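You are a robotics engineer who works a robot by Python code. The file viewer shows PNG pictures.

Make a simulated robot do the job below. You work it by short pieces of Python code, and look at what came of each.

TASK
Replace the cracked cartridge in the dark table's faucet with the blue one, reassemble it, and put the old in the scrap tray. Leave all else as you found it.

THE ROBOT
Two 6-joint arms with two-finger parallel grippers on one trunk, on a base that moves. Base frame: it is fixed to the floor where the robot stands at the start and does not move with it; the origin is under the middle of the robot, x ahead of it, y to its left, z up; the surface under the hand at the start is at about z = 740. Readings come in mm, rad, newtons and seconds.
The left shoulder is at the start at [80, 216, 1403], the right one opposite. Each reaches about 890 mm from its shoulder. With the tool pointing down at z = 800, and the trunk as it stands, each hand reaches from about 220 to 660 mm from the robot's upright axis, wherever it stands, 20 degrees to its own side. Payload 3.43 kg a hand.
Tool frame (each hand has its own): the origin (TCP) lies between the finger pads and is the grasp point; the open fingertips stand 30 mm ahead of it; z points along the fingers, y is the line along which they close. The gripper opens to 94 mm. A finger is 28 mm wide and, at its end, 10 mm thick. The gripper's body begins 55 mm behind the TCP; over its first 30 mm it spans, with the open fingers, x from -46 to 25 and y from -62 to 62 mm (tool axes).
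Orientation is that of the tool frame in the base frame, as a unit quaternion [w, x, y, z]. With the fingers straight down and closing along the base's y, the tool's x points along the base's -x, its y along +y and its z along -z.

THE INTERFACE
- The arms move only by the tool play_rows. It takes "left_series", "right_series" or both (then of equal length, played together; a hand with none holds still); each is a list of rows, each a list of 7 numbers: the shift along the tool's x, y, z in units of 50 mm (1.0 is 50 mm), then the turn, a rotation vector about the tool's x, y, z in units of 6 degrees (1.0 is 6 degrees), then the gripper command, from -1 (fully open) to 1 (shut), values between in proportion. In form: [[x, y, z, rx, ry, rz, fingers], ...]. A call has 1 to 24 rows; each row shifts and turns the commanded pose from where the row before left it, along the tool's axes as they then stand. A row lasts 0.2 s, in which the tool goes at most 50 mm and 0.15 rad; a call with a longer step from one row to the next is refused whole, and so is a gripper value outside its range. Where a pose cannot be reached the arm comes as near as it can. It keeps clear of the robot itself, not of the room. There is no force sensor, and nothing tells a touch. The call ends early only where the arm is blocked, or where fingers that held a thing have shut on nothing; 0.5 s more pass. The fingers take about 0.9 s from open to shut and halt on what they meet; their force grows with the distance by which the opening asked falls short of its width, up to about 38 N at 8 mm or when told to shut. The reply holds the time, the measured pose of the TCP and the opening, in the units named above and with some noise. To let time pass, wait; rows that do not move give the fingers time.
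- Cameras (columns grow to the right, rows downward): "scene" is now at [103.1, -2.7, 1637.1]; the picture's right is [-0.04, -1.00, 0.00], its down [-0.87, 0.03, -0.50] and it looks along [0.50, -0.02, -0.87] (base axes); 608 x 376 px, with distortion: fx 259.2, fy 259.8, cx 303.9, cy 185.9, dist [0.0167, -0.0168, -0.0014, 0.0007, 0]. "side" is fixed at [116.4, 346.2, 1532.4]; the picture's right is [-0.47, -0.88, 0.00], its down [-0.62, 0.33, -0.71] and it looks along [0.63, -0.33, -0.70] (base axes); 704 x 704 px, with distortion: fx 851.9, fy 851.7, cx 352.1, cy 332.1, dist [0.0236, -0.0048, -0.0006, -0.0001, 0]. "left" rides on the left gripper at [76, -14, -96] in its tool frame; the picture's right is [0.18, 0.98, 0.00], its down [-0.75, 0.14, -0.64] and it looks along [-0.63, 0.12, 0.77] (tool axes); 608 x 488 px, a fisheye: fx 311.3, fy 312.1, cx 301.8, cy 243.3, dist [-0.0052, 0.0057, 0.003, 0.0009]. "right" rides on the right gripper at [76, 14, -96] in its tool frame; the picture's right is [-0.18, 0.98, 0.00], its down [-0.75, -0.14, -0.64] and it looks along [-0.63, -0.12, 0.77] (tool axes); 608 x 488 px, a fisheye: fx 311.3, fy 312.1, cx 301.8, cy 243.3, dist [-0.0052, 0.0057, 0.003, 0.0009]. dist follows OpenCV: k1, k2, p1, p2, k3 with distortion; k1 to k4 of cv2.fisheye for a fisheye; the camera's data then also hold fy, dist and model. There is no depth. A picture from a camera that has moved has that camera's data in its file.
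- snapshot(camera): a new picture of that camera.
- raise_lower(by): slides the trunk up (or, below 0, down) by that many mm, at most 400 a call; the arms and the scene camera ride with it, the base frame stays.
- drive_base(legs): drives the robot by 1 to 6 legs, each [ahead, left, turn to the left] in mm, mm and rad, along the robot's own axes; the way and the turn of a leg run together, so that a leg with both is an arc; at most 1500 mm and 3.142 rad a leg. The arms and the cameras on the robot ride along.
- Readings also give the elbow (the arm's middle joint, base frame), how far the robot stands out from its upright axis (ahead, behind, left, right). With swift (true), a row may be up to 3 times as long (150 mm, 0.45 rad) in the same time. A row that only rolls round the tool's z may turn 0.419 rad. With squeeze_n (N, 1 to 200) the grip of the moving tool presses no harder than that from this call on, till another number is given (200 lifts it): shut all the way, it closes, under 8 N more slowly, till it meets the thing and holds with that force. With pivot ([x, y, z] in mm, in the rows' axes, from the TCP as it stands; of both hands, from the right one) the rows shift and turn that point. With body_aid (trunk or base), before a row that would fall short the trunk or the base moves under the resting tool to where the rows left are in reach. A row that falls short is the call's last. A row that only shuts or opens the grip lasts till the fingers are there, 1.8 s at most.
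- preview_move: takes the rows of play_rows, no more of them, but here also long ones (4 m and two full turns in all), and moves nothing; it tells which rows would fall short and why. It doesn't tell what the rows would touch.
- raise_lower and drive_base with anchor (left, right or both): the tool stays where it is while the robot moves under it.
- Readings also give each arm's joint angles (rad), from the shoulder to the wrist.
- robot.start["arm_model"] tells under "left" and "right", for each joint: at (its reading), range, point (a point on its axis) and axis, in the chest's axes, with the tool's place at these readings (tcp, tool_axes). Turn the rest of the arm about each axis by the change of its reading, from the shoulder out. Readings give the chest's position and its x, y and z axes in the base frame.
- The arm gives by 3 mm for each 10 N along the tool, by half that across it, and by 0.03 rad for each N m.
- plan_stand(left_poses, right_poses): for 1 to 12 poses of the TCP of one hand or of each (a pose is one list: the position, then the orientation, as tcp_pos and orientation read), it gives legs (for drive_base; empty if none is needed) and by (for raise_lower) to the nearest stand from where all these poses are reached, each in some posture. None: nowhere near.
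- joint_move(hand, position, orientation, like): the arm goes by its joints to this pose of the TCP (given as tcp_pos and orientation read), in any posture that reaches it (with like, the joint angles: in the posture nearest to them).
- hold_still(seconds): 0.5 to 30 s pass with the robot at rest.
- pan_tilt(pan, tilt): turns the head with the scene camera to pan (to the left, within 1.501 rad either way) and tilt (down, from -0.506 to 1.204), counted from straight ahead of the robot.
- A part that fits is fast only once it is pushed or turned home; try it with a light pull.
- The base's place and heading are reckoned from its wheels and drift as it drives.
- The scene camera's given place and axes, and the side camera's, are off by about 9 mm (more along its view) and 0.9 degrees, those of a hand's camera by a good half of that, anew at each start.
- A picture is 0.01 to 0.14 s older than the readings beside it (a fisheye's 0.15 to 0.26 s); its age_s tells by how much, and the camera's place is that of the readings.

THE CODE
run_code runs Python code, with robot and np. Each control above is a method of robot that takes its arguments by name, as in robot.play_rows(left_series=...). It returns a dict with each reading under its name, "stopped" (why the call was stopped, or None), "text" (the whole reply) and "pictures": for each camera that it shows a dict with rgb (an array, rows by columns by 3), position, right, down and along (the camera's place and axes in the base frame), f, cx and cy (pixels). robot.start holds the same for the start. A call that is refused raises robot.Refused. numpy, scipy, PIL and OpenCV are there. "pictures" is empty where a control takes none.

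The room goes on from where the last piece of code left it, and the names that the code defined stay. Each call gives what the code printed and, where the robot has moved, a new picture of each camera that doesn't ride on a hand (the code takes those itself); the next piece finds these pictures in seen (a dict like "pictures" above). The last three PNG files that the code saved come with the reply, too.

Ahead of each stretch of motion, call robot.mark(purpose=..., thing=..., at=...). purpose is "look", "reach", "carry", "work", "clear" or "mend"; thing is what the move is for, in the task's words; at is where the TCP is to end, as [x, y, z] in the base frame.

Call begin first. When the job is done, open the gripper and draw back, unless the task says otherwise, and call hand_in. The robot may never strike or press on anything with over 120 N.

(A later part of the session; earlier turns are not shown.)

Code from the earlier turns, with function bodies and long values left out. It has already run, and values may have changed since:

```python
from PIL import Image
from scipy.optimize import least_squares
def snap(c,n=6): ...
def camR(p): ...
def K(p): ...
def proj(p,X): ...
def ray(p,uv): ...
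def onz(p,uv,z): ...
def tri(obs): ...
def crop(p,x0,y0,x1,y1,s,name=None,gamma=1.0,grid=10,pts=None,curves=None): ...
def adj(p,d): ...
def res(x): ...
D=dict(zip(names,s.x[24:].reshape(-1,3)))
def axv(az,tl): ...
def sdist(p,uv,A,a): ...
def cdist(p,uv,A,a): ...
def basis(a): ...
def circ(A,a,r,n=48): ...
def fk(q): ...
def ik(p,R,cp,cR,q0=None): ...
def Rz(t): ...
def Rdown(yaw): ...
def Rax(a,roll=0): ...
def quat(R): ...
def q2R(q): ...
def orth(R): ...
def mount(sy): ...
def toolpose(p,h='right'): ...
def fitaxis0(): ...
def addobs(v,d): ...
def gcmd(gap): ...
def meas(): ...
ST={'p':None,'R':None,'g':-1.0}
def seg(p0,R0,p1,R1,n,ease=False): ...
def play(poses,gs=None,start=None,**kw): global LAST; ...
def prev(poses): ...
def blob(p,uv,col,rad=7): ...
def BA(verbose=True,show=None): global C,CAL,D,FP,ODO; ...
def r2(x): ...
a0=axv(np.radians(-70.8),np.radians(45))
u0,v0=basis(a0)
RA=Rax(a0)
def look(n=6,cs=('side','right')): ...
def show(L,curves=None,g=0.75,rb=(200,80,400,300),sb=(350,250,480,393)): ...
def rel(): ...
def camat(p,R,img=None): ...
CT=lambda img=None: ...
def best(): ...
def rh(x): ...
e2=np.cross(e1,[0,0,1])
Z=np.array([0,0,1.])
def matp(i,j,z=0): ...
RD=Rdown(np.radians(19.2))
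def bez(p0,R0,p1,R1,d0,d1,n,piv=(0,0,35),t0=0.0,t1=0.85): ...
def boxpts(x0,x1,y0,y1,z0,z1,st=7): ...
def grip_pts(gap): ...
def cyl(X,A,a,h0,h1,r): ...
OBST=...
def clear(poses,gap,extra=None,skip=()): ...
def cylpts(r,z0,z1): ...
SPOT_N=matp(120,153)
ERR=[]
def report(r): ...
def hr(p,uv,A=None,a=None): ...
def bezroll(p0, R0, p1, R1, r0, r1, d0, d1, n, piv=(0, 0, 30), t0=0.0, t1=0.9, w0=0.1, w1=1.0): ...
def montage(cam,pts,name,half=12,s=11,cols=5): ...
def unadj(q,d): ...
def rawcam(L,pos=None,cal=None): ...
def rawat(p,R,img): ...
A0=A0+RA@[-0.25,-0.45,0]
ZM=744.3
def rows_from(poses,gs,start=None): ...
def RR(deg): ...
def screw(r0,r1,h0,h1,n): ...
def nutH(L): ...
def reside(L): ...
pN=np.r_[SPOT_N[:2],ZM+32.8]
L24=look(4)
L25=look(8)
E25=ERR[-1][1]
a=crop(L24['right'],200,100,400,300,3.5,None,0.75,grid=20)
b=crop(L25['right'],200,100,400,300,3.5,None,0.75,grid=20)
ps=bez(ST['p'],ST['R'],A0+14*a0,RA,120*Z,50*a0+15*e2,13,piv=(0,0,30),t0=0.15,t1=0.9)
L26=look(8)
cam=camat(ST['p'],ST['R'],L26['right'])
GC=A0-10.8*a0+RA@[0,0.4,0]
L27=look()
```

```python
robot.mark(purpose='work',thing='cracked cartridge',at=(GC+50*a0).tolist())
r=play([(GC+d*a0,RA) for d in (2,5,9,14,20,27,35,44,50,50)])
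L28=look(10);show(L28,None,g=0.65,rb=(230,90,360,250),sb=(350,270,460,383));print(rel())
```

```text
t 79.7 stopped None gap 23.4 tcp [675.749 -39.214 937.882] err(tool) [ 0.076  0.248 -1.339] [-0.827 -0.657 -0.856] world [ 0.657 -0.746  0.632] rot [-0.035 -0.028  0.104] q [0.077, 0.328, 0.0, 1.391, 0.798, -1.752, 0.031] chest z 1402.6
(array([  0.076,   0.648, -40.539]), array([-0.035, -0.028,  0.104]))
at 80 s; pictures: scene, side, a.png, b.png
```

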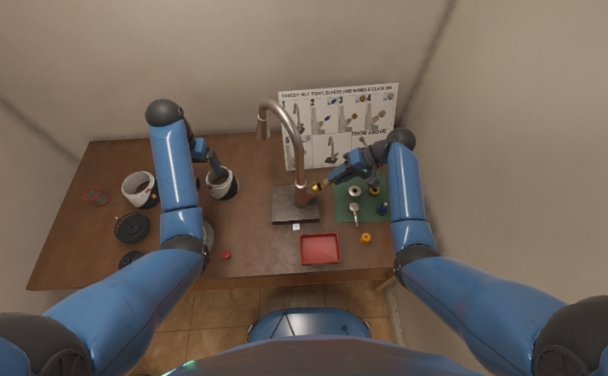

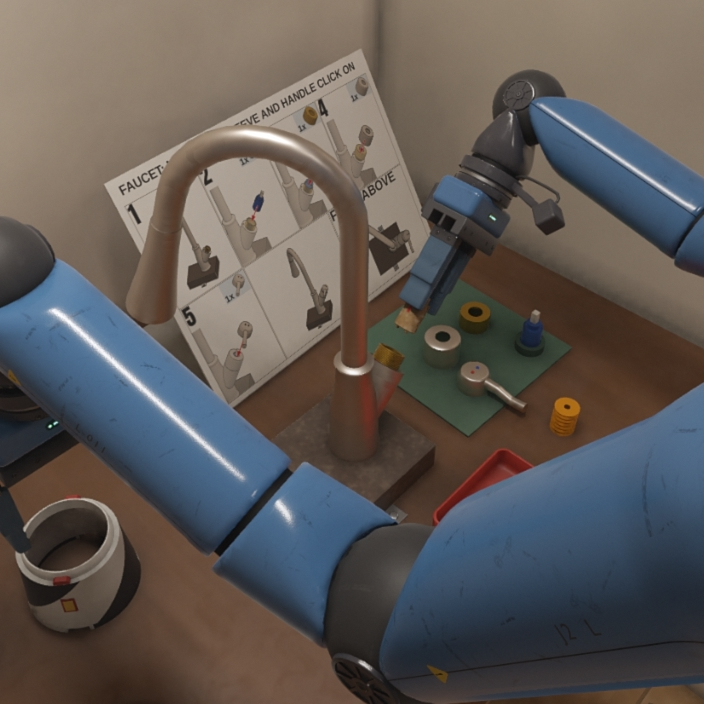

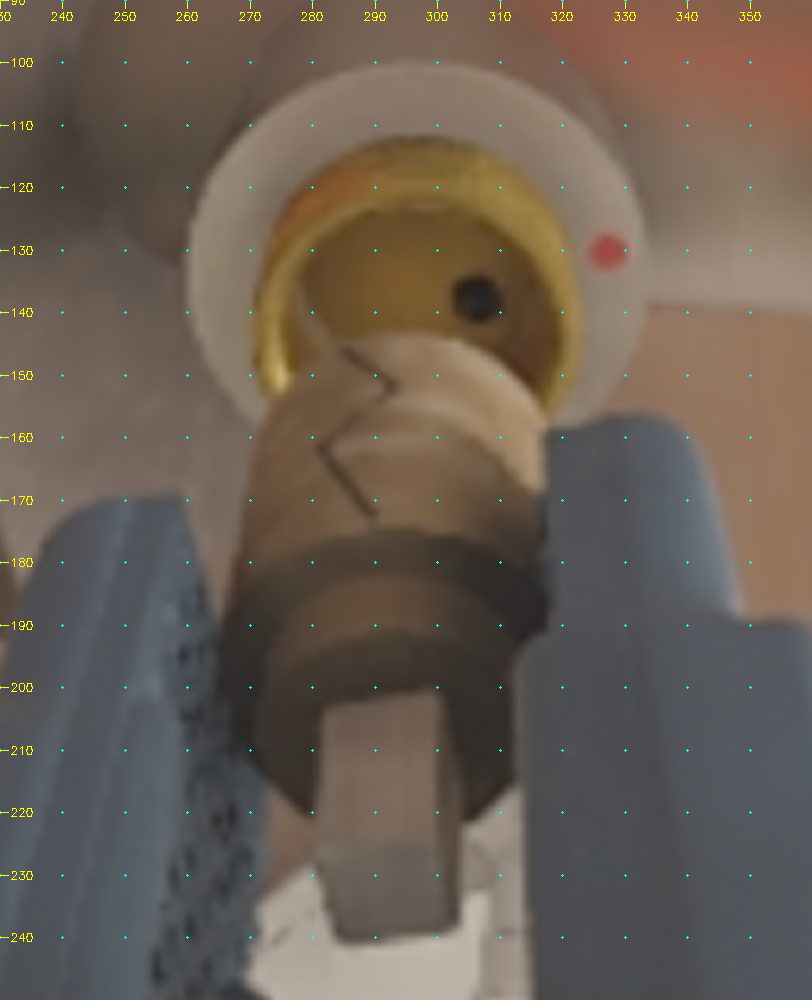

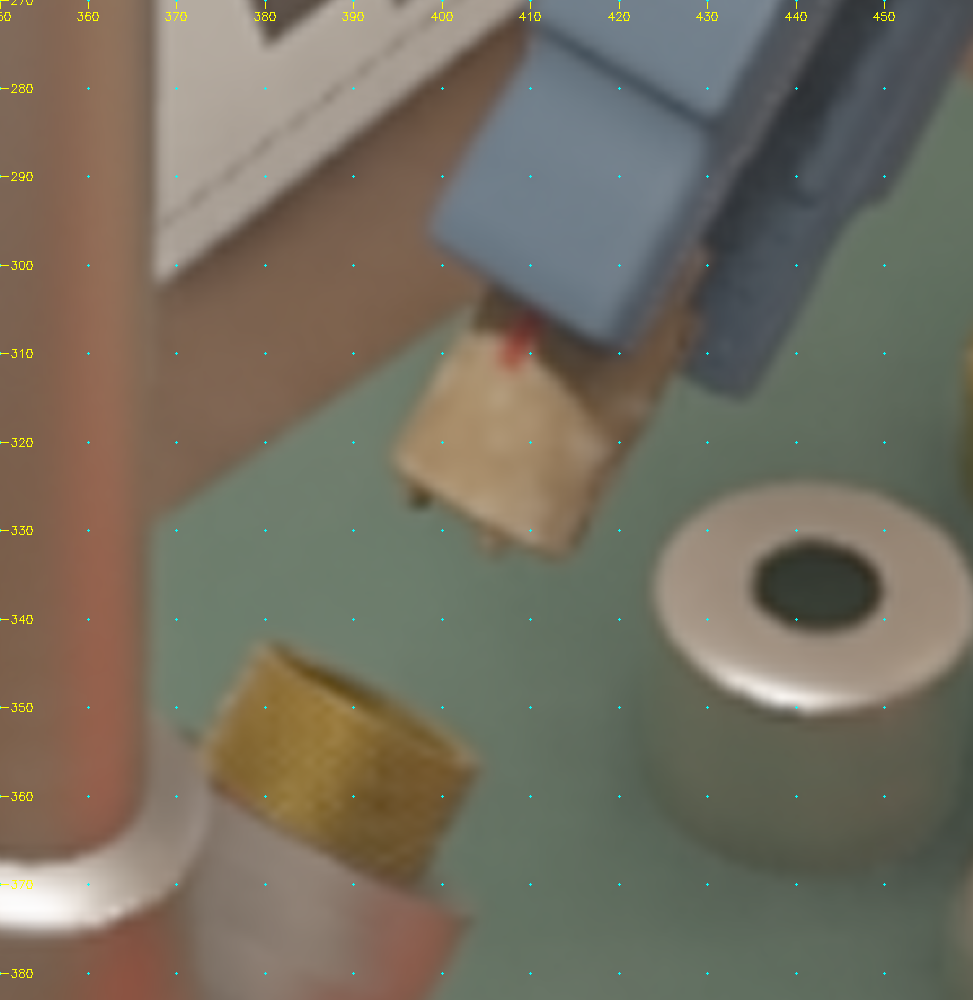

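```python
for n,uv in dict(b1=(394,322.5),b2=(414,333.8),pin1=(396.7,327.3),pin2=(405.3,332.8)).items(): print(n,hr(L28['side'],uv))
print('hole',onz(CT(),(306.3,137.6),39.8+63.5),'dot',onz(CT(),(327.3,130.2),39.8+59.3),'centre',onz(CT(),(296.8,134),39.8+59.3))
tc=[tri([(C['side0'],a),(C['scene1'],b)]) for a,b in [((503,448),(336.3,233.3)),((574,496),(340.3,261.3)),((504,572),(302,264)),((433,516),(300.8,234.6))]]
print(tc)
TRAY=np.mean([onz(C['side0'],uv,767) for uv in [(503,448),(574,496),(504,572),(433,516)]],0);print(TRAY)
RT=Rax(axv(np.radians(-70.8),np.radians(11)))
foot=np.r_[(TRAY-15*e2)[:2],744.5]
pT=foot-RT@[0,3.2,56.3]
del OBST['cart'];del OBST['stem']
ps=bez(ST['p'],ST['R'],pT+4*Z,RT,15*a0-70*u0,110*Z,13,piv=(0,0,55))
clear(ps,24,cylpts(12,20,56));prev(ps)
```

```text
b1 [-16.335 -12.342]
b2 [-16.388  12.116]
pin1 [-19.408  -7.323]
pin2 [-20.031   3.538]
hole [ -4.103   5.987 103.3  ] dot [ 0.394 20.269 99.1  ] centre [ 1.038  0.66  99.1  ]
[(array([554.553, -73.148, 770.517]), [0.7917193949656839, 0.7917193949657411]), (array([ 467.884, -105.533,  766.172]), [1.6450499889908845, 1.6450499889906731]), (array([427.372,  12.132, 765.227]), [2.955928052792296, 2.955928052792288]), (array([517.394,  42.058, 767.949]), [0.12686176058760967, 0.12686176058781082])]
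[493.506 -31.117 767.   ]
clear {'tube': (58.8, 0), 'col': (48.8, 0), 'branch': (43.1, 2), 'blue': (149.7, 0), 'spool': (93.2, 12), 'handle': (117.9, 12), 'sleeve': (139.4, 0), 'collar': (27.1, 0), 'nutm': (175.6, 0)} max step 27.043283436221515 0.06169133765241703
every row is in reach
at 80 s; pictures: scene, side
```

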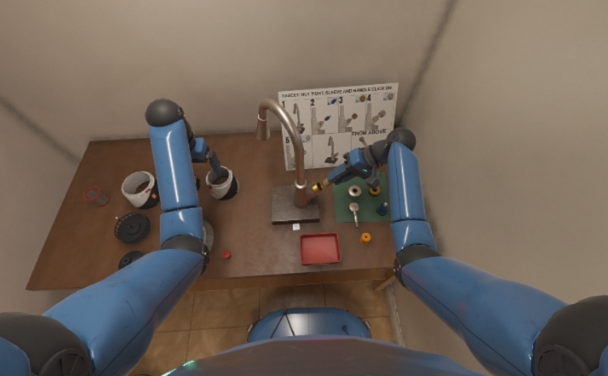

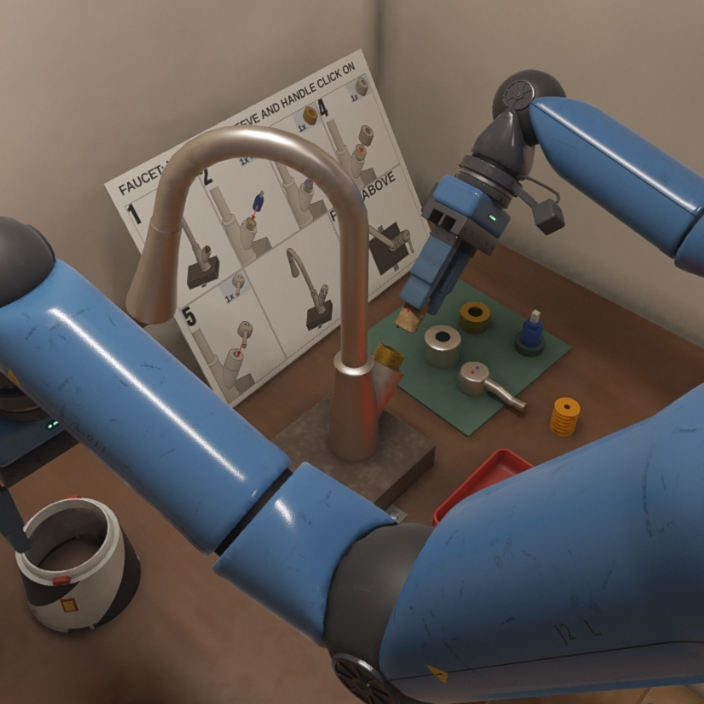

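```python
RT=Rax(axv(np.radians(-70.8),np.radians(11.5)))
FOOT=np.array([614,-238,741.5]);PIN=np.array([0,4.5,59.5])
pO=FOOT-RT@PIN
ps=bez(ST['p'],ST['R'],pO+4*Z,RT,20*a0+60*e2,110*Z,13,piv=(0,0,55))+[(pO+1.2*Z,RT),(pO,RT)]
clear(ps,24,cylpts(12,20,60));clear(ps[-1:],44)
robot.mark(purpose='carry',thing='cracked cartridge',at=pO.tolist())
r=play(ps)
L29=look(6)
crop(L29['right'],220,100,370,260,6,'a.png',0.65)
crop(L29['side'],520,300,640,420,8,'b.png',0.7,pts=proj(L29['side'],FOOT))
```

```text
clear {'tube': (65.6, 0), 'col': (55.6, 0), 'branch': (47.6, 0), 'blue': (42.7, 8), 'spool': (51.8, 13), 'handle': (88.9, 7), 'sleeve': (104.6, 5), 'collar': (30.6, 0), 'nutm': (121.0, 7)} max step 30.361072355877404 0.060784111667506024
clear {'tube': (250.2, 0), 'col': (237.9, 0), 'branch': (198.3, 0), 'blue': (55.4, 0), 'spool': (42.1, 0), 'handle': (91.2, 0), 'sleeve': (130.7, 0), 'collar': (192.3, 0), 'nutm': (128.5, 0)} max step 261.4338715232958 0.5846852990690345
t 83.0 stopped None gap 23.4 tcp [ 617.645 -252.9    798.403] err(tool) [1.458 0.881 0.696] [-0.011  0.559 -0.286] world [-0.929  0.467 -0.057] rot [-0.35   0.237  0.231] q [0.332, 0.04, 0.0, 1.51, 0.192, -1.628, -0.358] chest z 1402.6
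at 83 s; pictures: scene, side, a.png, b.png
```

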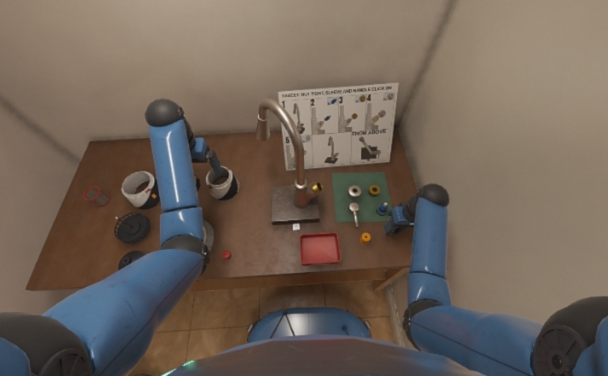

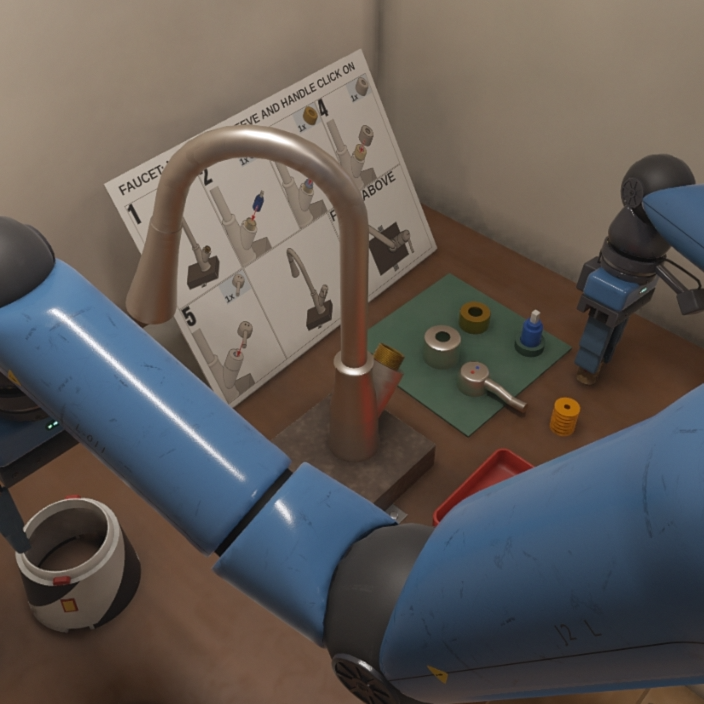

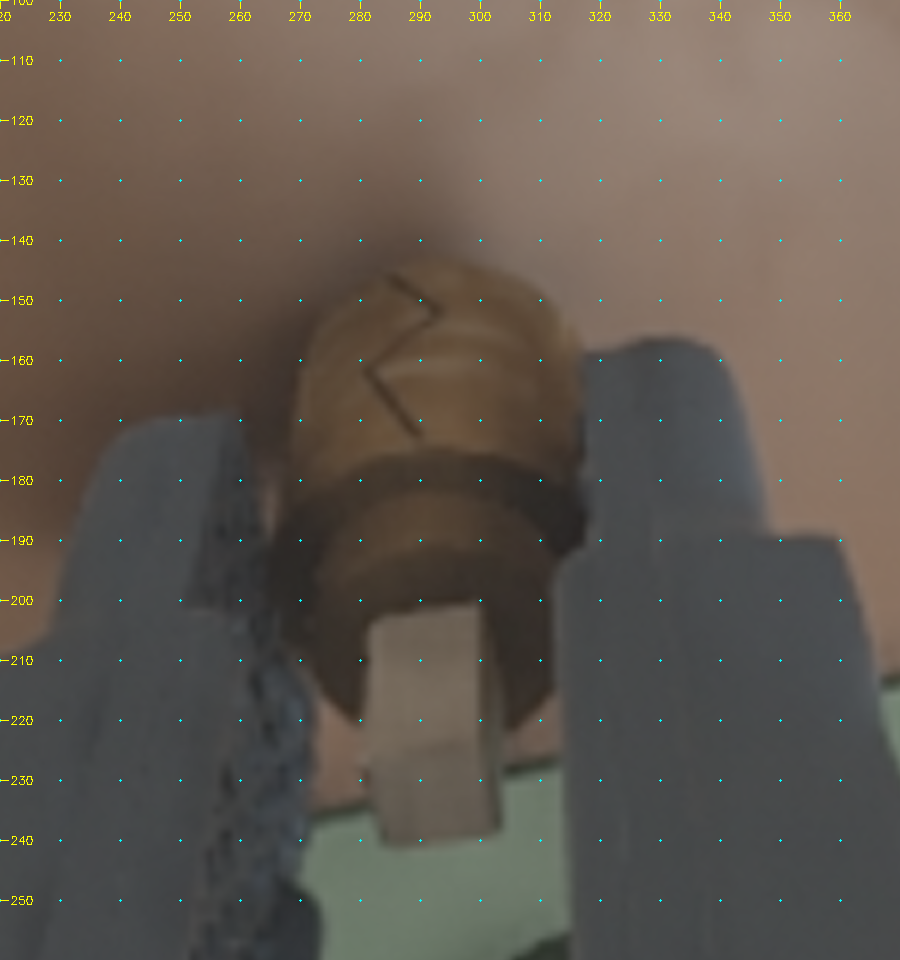

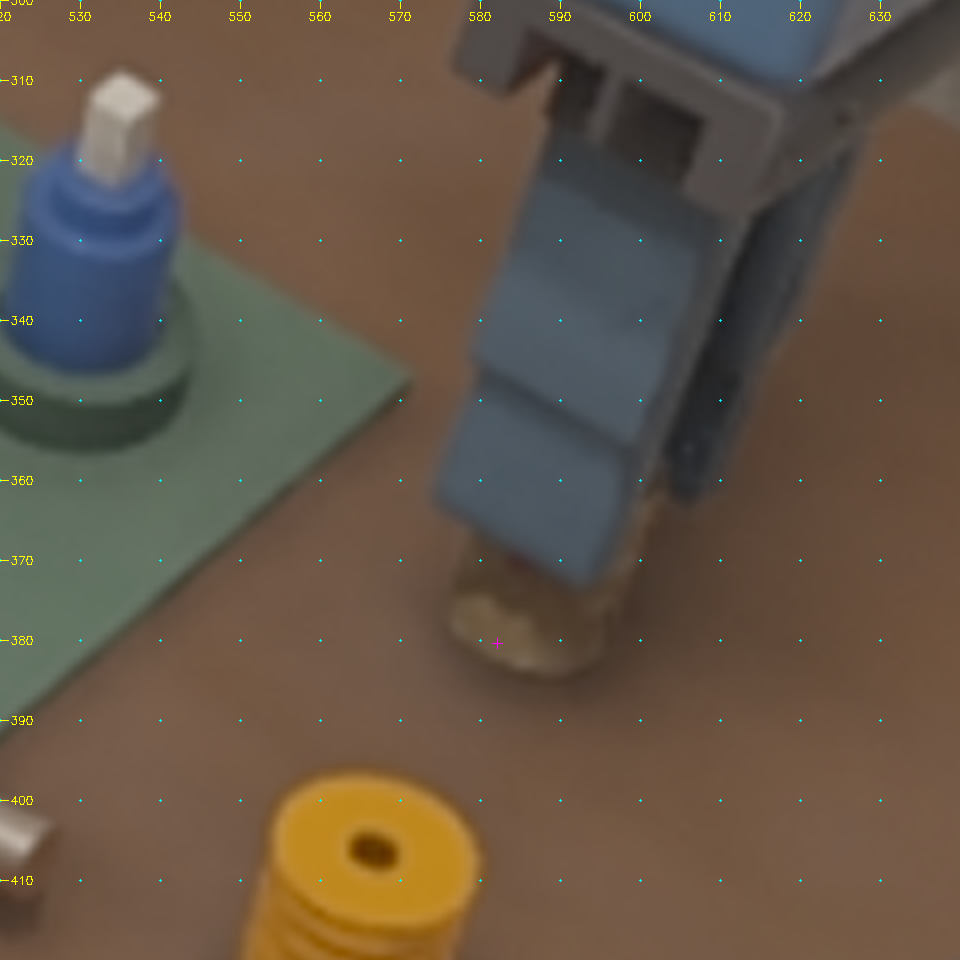

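```python
robot.mark(purpose='clear',thing='cracked cartridge',at=pO.tolist())
pO2=pO-1.0*Z
r=play([(pO2,RT)]*3,[1,gcmd(31),gcmd(31)])
L30=look(6)
crop(L30['right'],220,100,370,260,6,'a.png',0.65)
crop(L30['side'],520,300,640,420,8,'b.png',0.7,pts=proj(L29['side'],FOOT))
```

```text
t 84.1 stopped None gap 31.3 tcp [ 618.046 -252.894  798.405] err(tool) [ 1.078  0.957 -0.312] [-0.421  0.722 -1.273] world [-0.529  0.52   0.944] rot [-0.351  0.236  0.228] q [0.332, 0.042, 0.0, 1.508, 0.192, -1.628, -0.358] chest z 1402.6
at 84 s; pictures: scene, side, a.png, b.png
```

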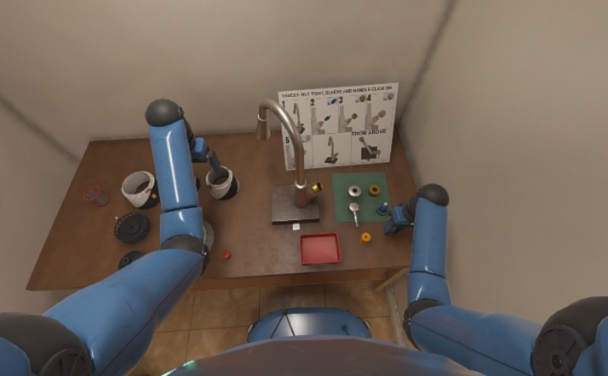

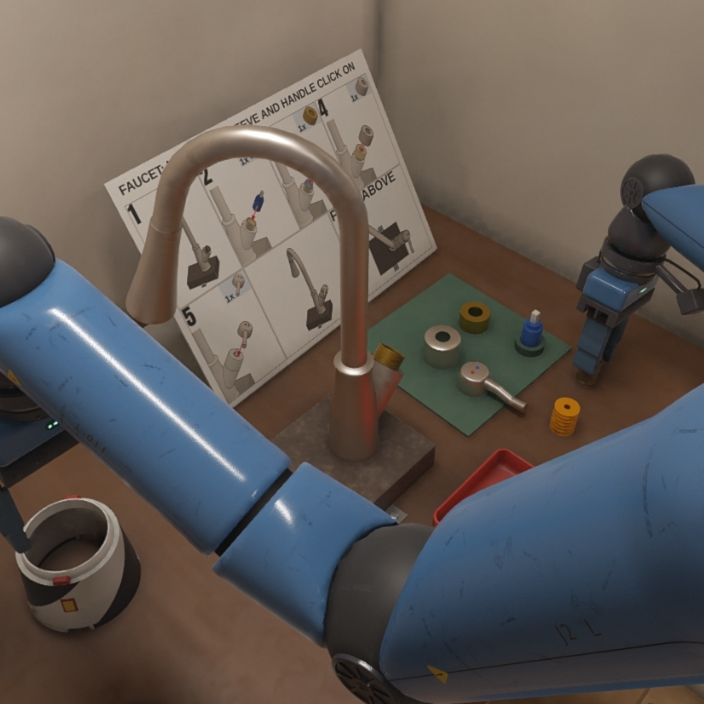

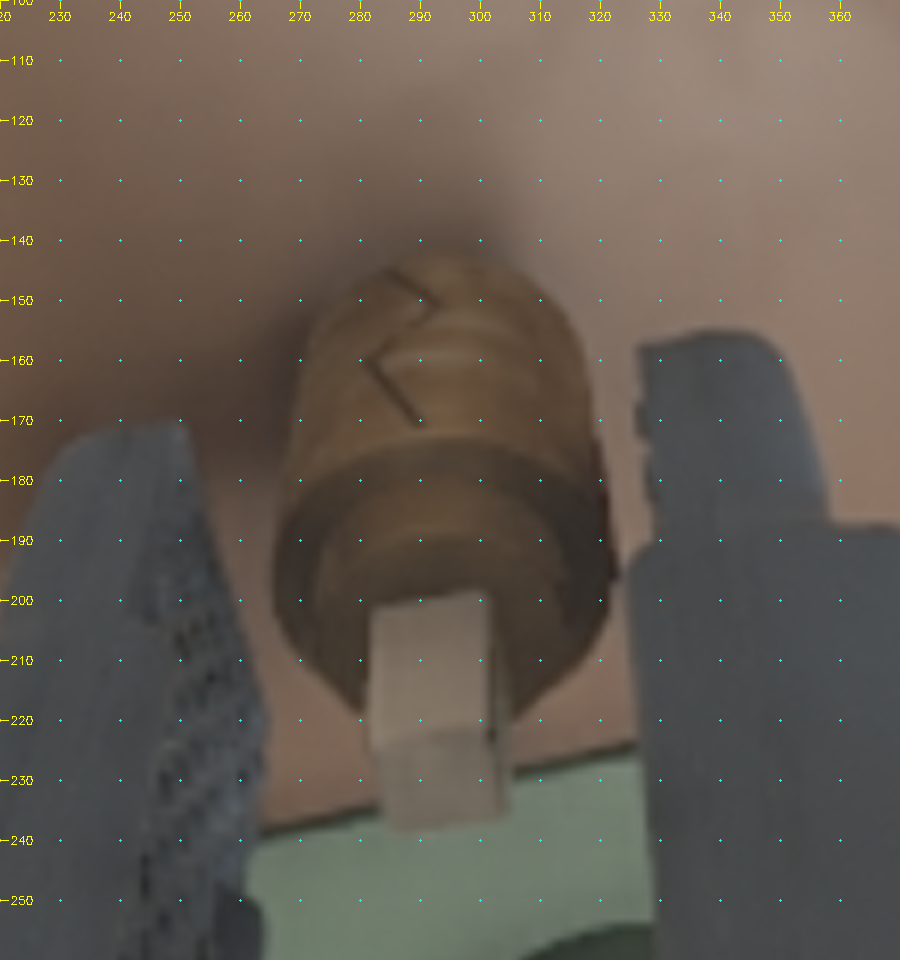

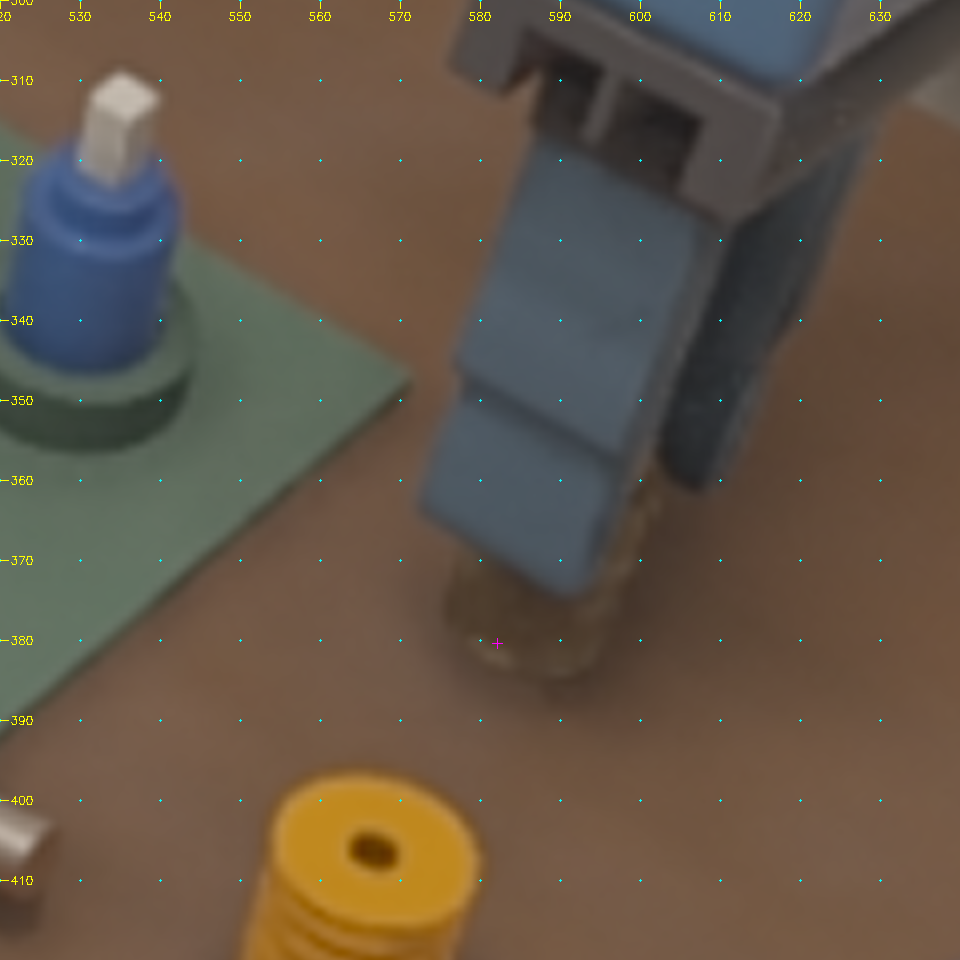

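```python
c25=camat(pN+0.5*E25,toolpose(unadj(L25['right'],CAL['right']))[1],L25['right'])
for a,b,z in [((162,2),(167.3,29),804.5),((185.3,3),(190.3,26),789.6)]:
    v=onz(c25,b,z)-onz(c25,a,z);print('yaw',np.degrees(np.arctan2(v[1],v[0])))
def fitcirc(p,uvs,z):
    X=np.array([onz(p,uv,z)[:2] for uv in uvs]);s=least_squares(lambda x:np.linalg.norm(X-x[:2],axis=1)-x[2],[*X.mean(0),10]);return s.x
print('body top',fitcirc(c25,[(226,0),(228.6,15),(224,35),(212,50),(185,62.6),(165,59),(155,51)],782),D['stem'])
BL=D['stem'].copy()
OBST['old']=(FOOT+RT@[0,-4.5,0],-RT[:,2],0,38,12);OBST['oldstem']=(FOOT+RT@[0,-4.5,0],-RT[:,2],38,61,8)
OBST['blue']=(np.r_[BL[:2],0],Z,740,783,12);OBST['bluestem']=(np.r_[BL[:2],0],Z,783,805,8)
RB=Rdown(np.radians(17))
p1=ST['p']-22*RT[:,2]
ps=[(ST['p']-8*RT[:,2],RT),(p1,RT)]+bez(p1,RT,BL+20*Z,RB,-45*RT[:,2],45*Z,7,piv=(0,0,30),t0=0.1,t1=0.9)
clear(ps,36)
```

```text
yaw 14.634415971776795
yaw 16.43585803451092
body top [ 693.025 -213.037   12.387] [ 692.176 -212.699  804.9  ]
clear {'tube': (211.1, 8), 'col': (201.1, 8), 'branch': (161.7, 8), 'blue': (13.4, 8), 'spool': (47.8, 0), 'handle': (58.7, 8), 'sleeve': (64.6, 8), 'collar': (152.8, 8), 'nutm': (53.3, 8), 'old': (5.9, 0), 'oldstem': (9.8, 0), 'bluestem': (9.6, 7)} max step 23.174454229305923 0.04178825090529012
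at 84 s; pictures: none, as the robot has not moved
```

```python
robot.mark(purpose='reach',thing='blue cartridge',at=(BL-1*Z).tolist())
r=play(ps+ps[-1:],gcmd(38))
L31=look(10);E31=ERR[-1][1]
ct=CT(L31['right'])
sq=np.array([[4,4,0],[4,-4,0],[-4,-4,0],[-4,4,0],[4,4,0.]])
crop(ct,240,110,350,220,9,'a.png',0.65,curves=[proj(ct,sq+[0,0,20]),proj(ct,circ(np.array([0,0,42.6]),Z,12))])
crop(ct,240,110,350,220,9,'b.png',0.65)
```

```text
t 86.4 stopped None gap 38.4 tcp [ 691.158 -213.817  825.208] err(tool) [ 1.3   -0.772 -0.308] [ 0.844 -0.789 -0.4  ] world [-0.797 -1.06   0.354] rot [-0.086  0.357  0.008] q [0.141, 0.22, 0.0, 1.382, 0.0, -1.607, -0.138] chest z 1402.7
at 86 s; pictures: scene, side, a.png, b.png
```

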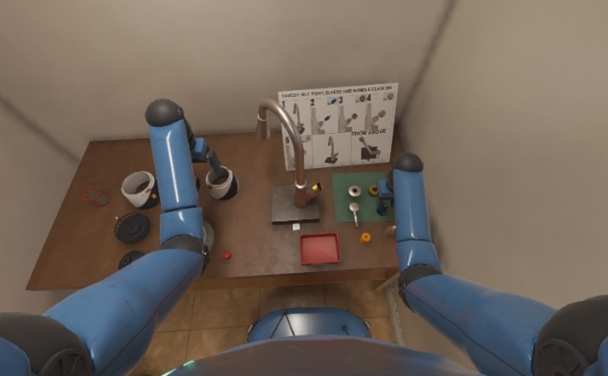

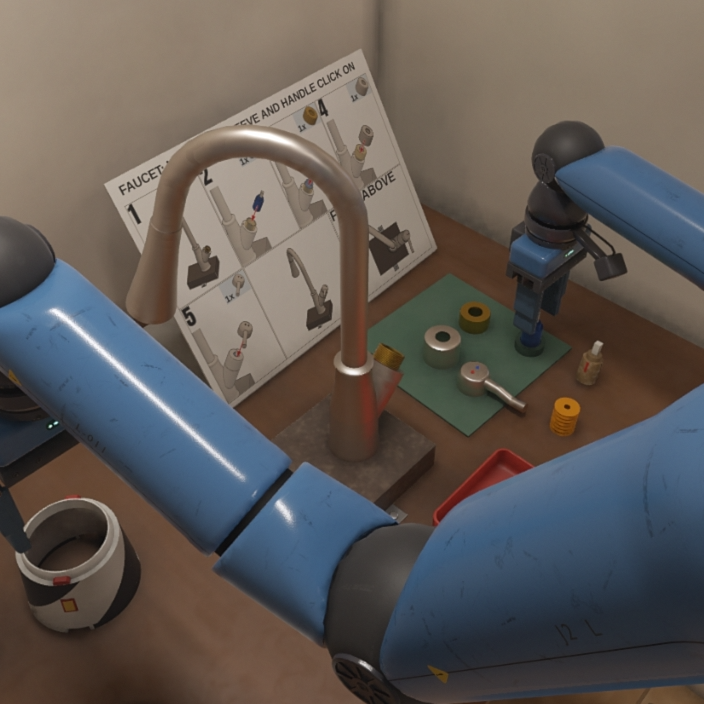

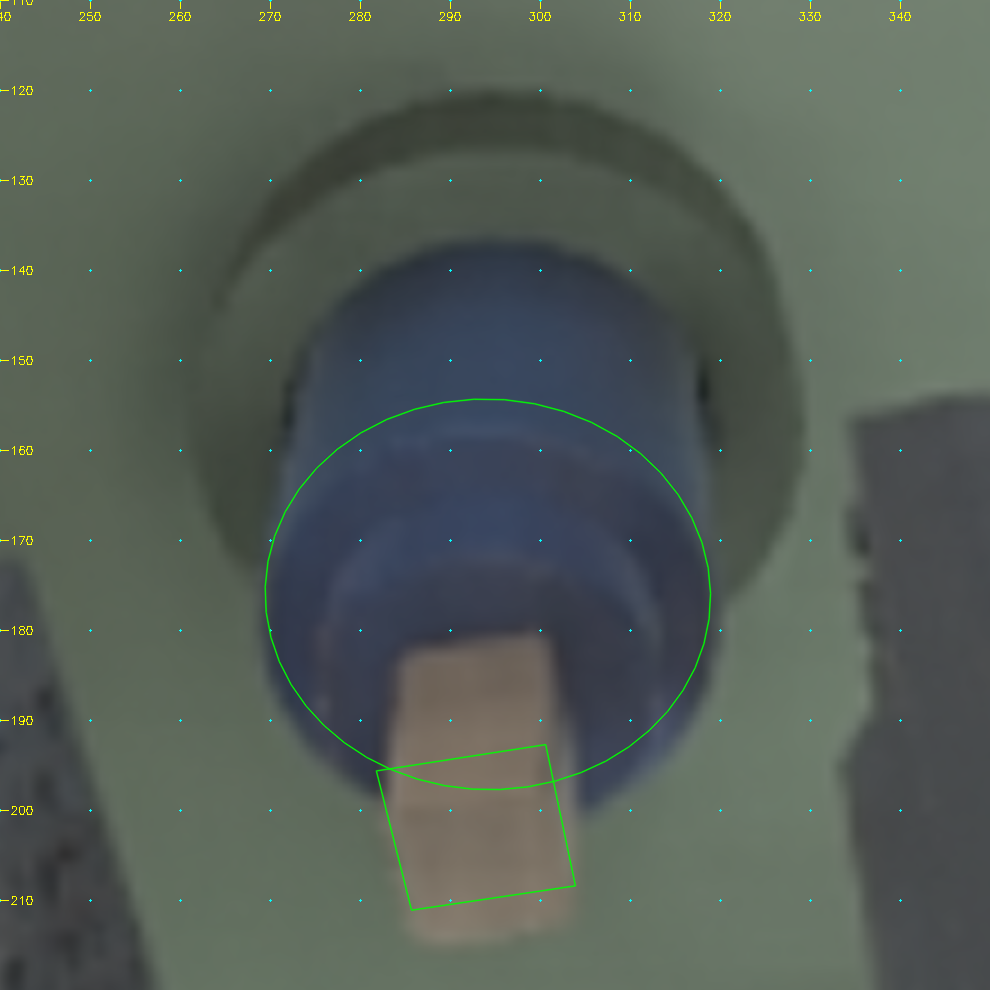

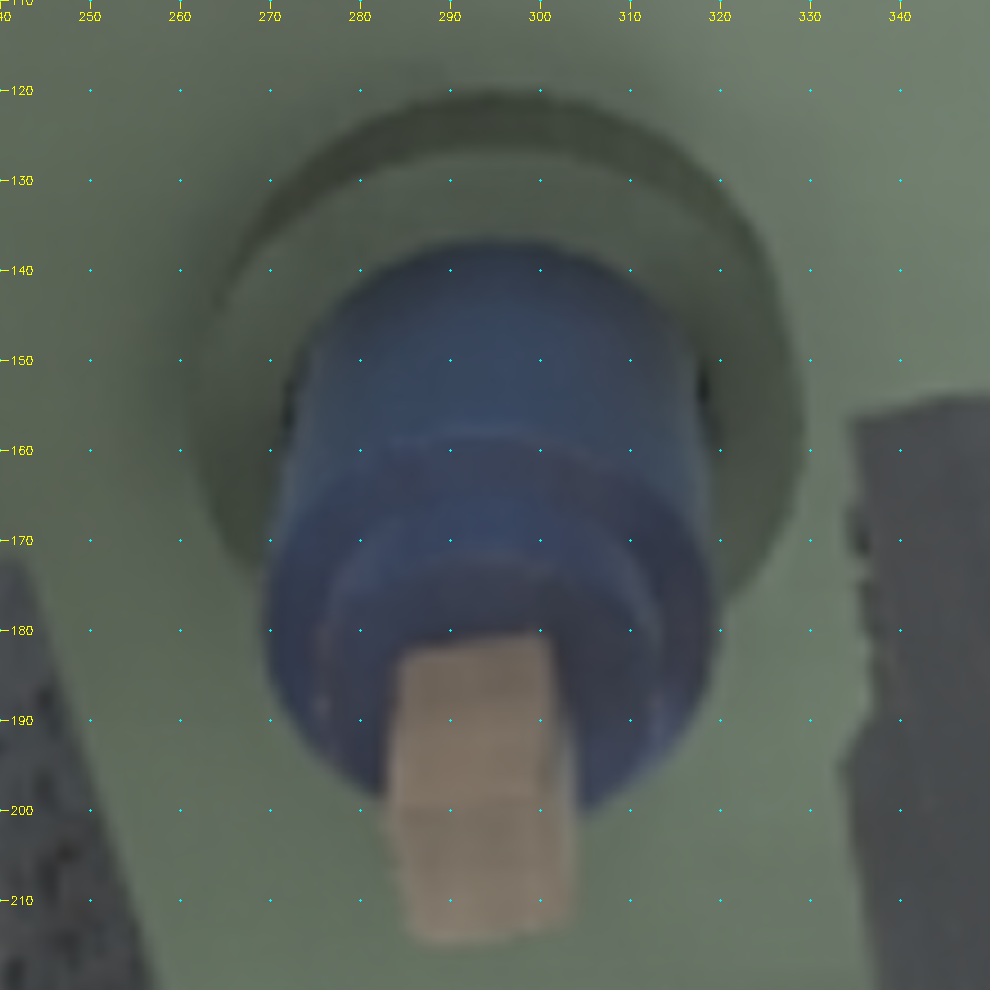

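```python
GB=BL-1.0*Z+RB@[-1.2,0,0]
r=play(seg(ST['p'],ST['R'],GB,RB,3,True)+[(GB,RB)]*2,[gcmd(38)]*3+[1,1])
L32=look(10)
a=crop(L28['right'],250,130,340,250,8,None,0.6);b=crop(L32['right'],250,130,340,250,8,None,0.6)
Image.fromarray(np.hstack([a,b])).save('a.png')
```

```text
t 88.5 stopped None gap 23.3 tcp [ 693.588 -213.206  803.223] err(tool) [-0.002 -0.898  0.677] [-0.058 -0.072  1.6  ] world [ 0.17  -0.455 -1.139] rot [-0.014  0.358 -0.012] q [0.141, 0.232, 0.0, 1.297, 0.0, -1.536, -0.138] chest z 1402.6
at 89 s; pictures: scene, side, a.png
```

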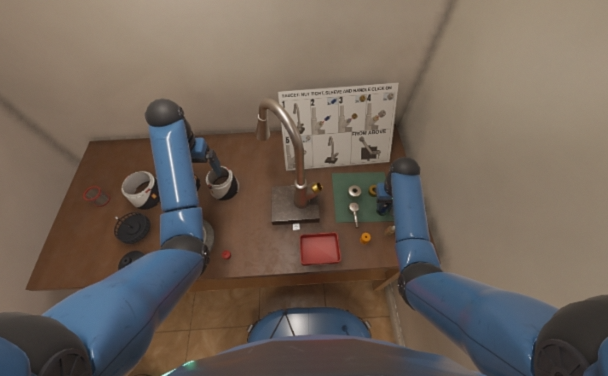

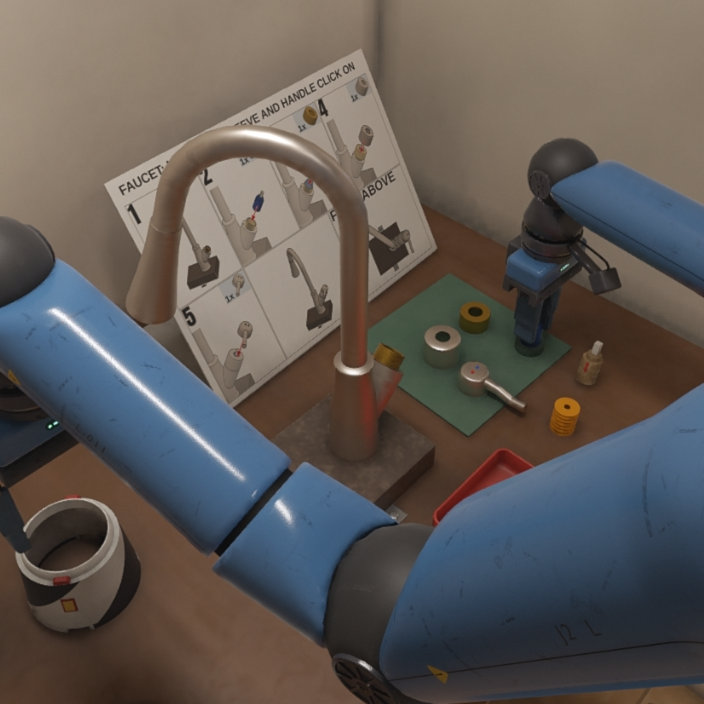

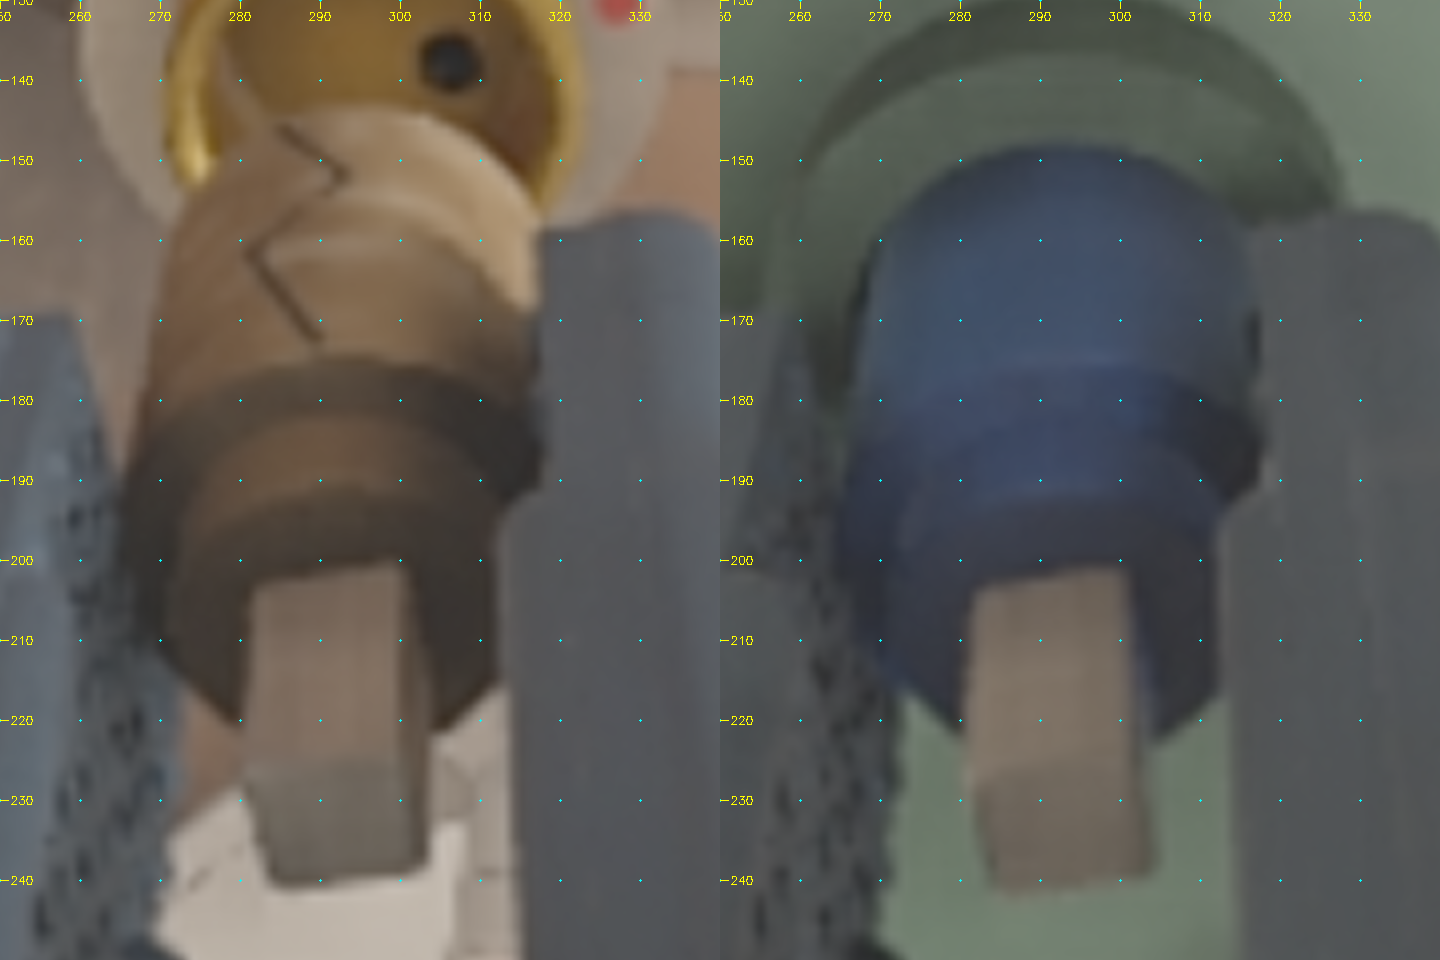

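```python
del OBST['blue'];del OBST['bluestem'];OBST['holder']=(np.r_[BL[:2],0],Z,740,756,19)
p1=GB+16*Z
ps=[(GB+5*Z,RB),(p1,RB)]+bezroll(p1,RB,A0+24*a0,RA,0,-90,90*Z,70*a0,16,piv=(0,0,58),t0=0.05,t1=0.9,w0=0,w1=0.95)
clear(ps,24,cylpts(12,20,60));prev(ps)
```

```text
clear {'tube': (45.1, 17), 'col': (34.4, 17), 'branch': (24.0, 17), 'spool': (92.4, 0), 'handle': (59.4, 0), 'sleeve': (64.6, 0), 'collar': (7.0, 17), 'nutm': (45.9, 0), 'old': (56.9, 0), 'oldstem': (60.7, 1), 'holder': (-7.1, 0)} max step 20.940072524711166 0.12539912297840963
every row is in reach
at 89 s; pictures: scene, side
```

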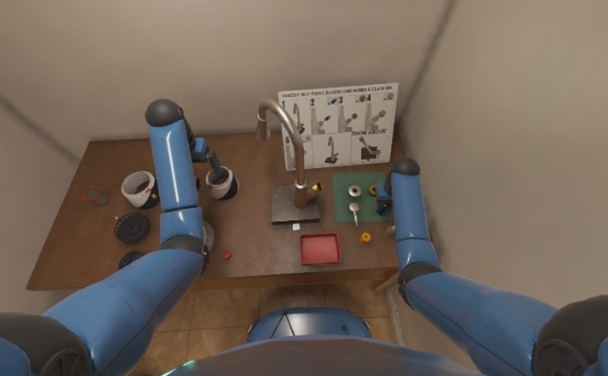

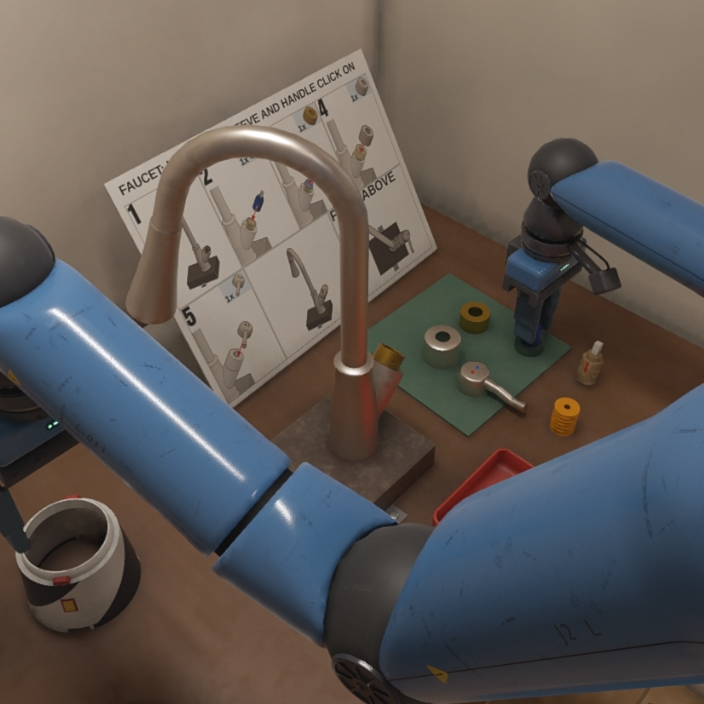

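```python
robot.mark(purpose='carry',thing='blue cartridge',at=(A0-10.8*a0).tolist())
r=play(ps+ps[-1:])
L33=look(10)
ct=CT(L33['right'])
crop(ct,235,90,355,250,6.5,'a.png',0.65,curves=[proj(ct,circ(np.array([0,0,24+z]),Z,r_)) for z,r_ in [(42.8,15.1),(59.3,23.3),(32.1,12)]])
crop(L33['side'],360,280,450,380,10,'b.png',0.75,curves=[proj(L33['side'],[A0+h*a0 for h in (-70,20)])])
crop(ct,235,90,355,250,6.5,'c.png',0.65)
```

```text
t 92.5 stopped None gap 23.3 tcp [671.379 -29.392 924.467] err(tool) [1.262 0.973 0.522] [-0.65  -0.979 -0.865] world [ 0.114 -0.318 -0.095] rot [-0.12   0.005  0.345] q [0.051, 0.325, 0.0, 1.358, 0.792, -1.712, -1.546] chest z 1402.7
at 92 s; pictures: scene, side, a.png, b.png, c.png
```

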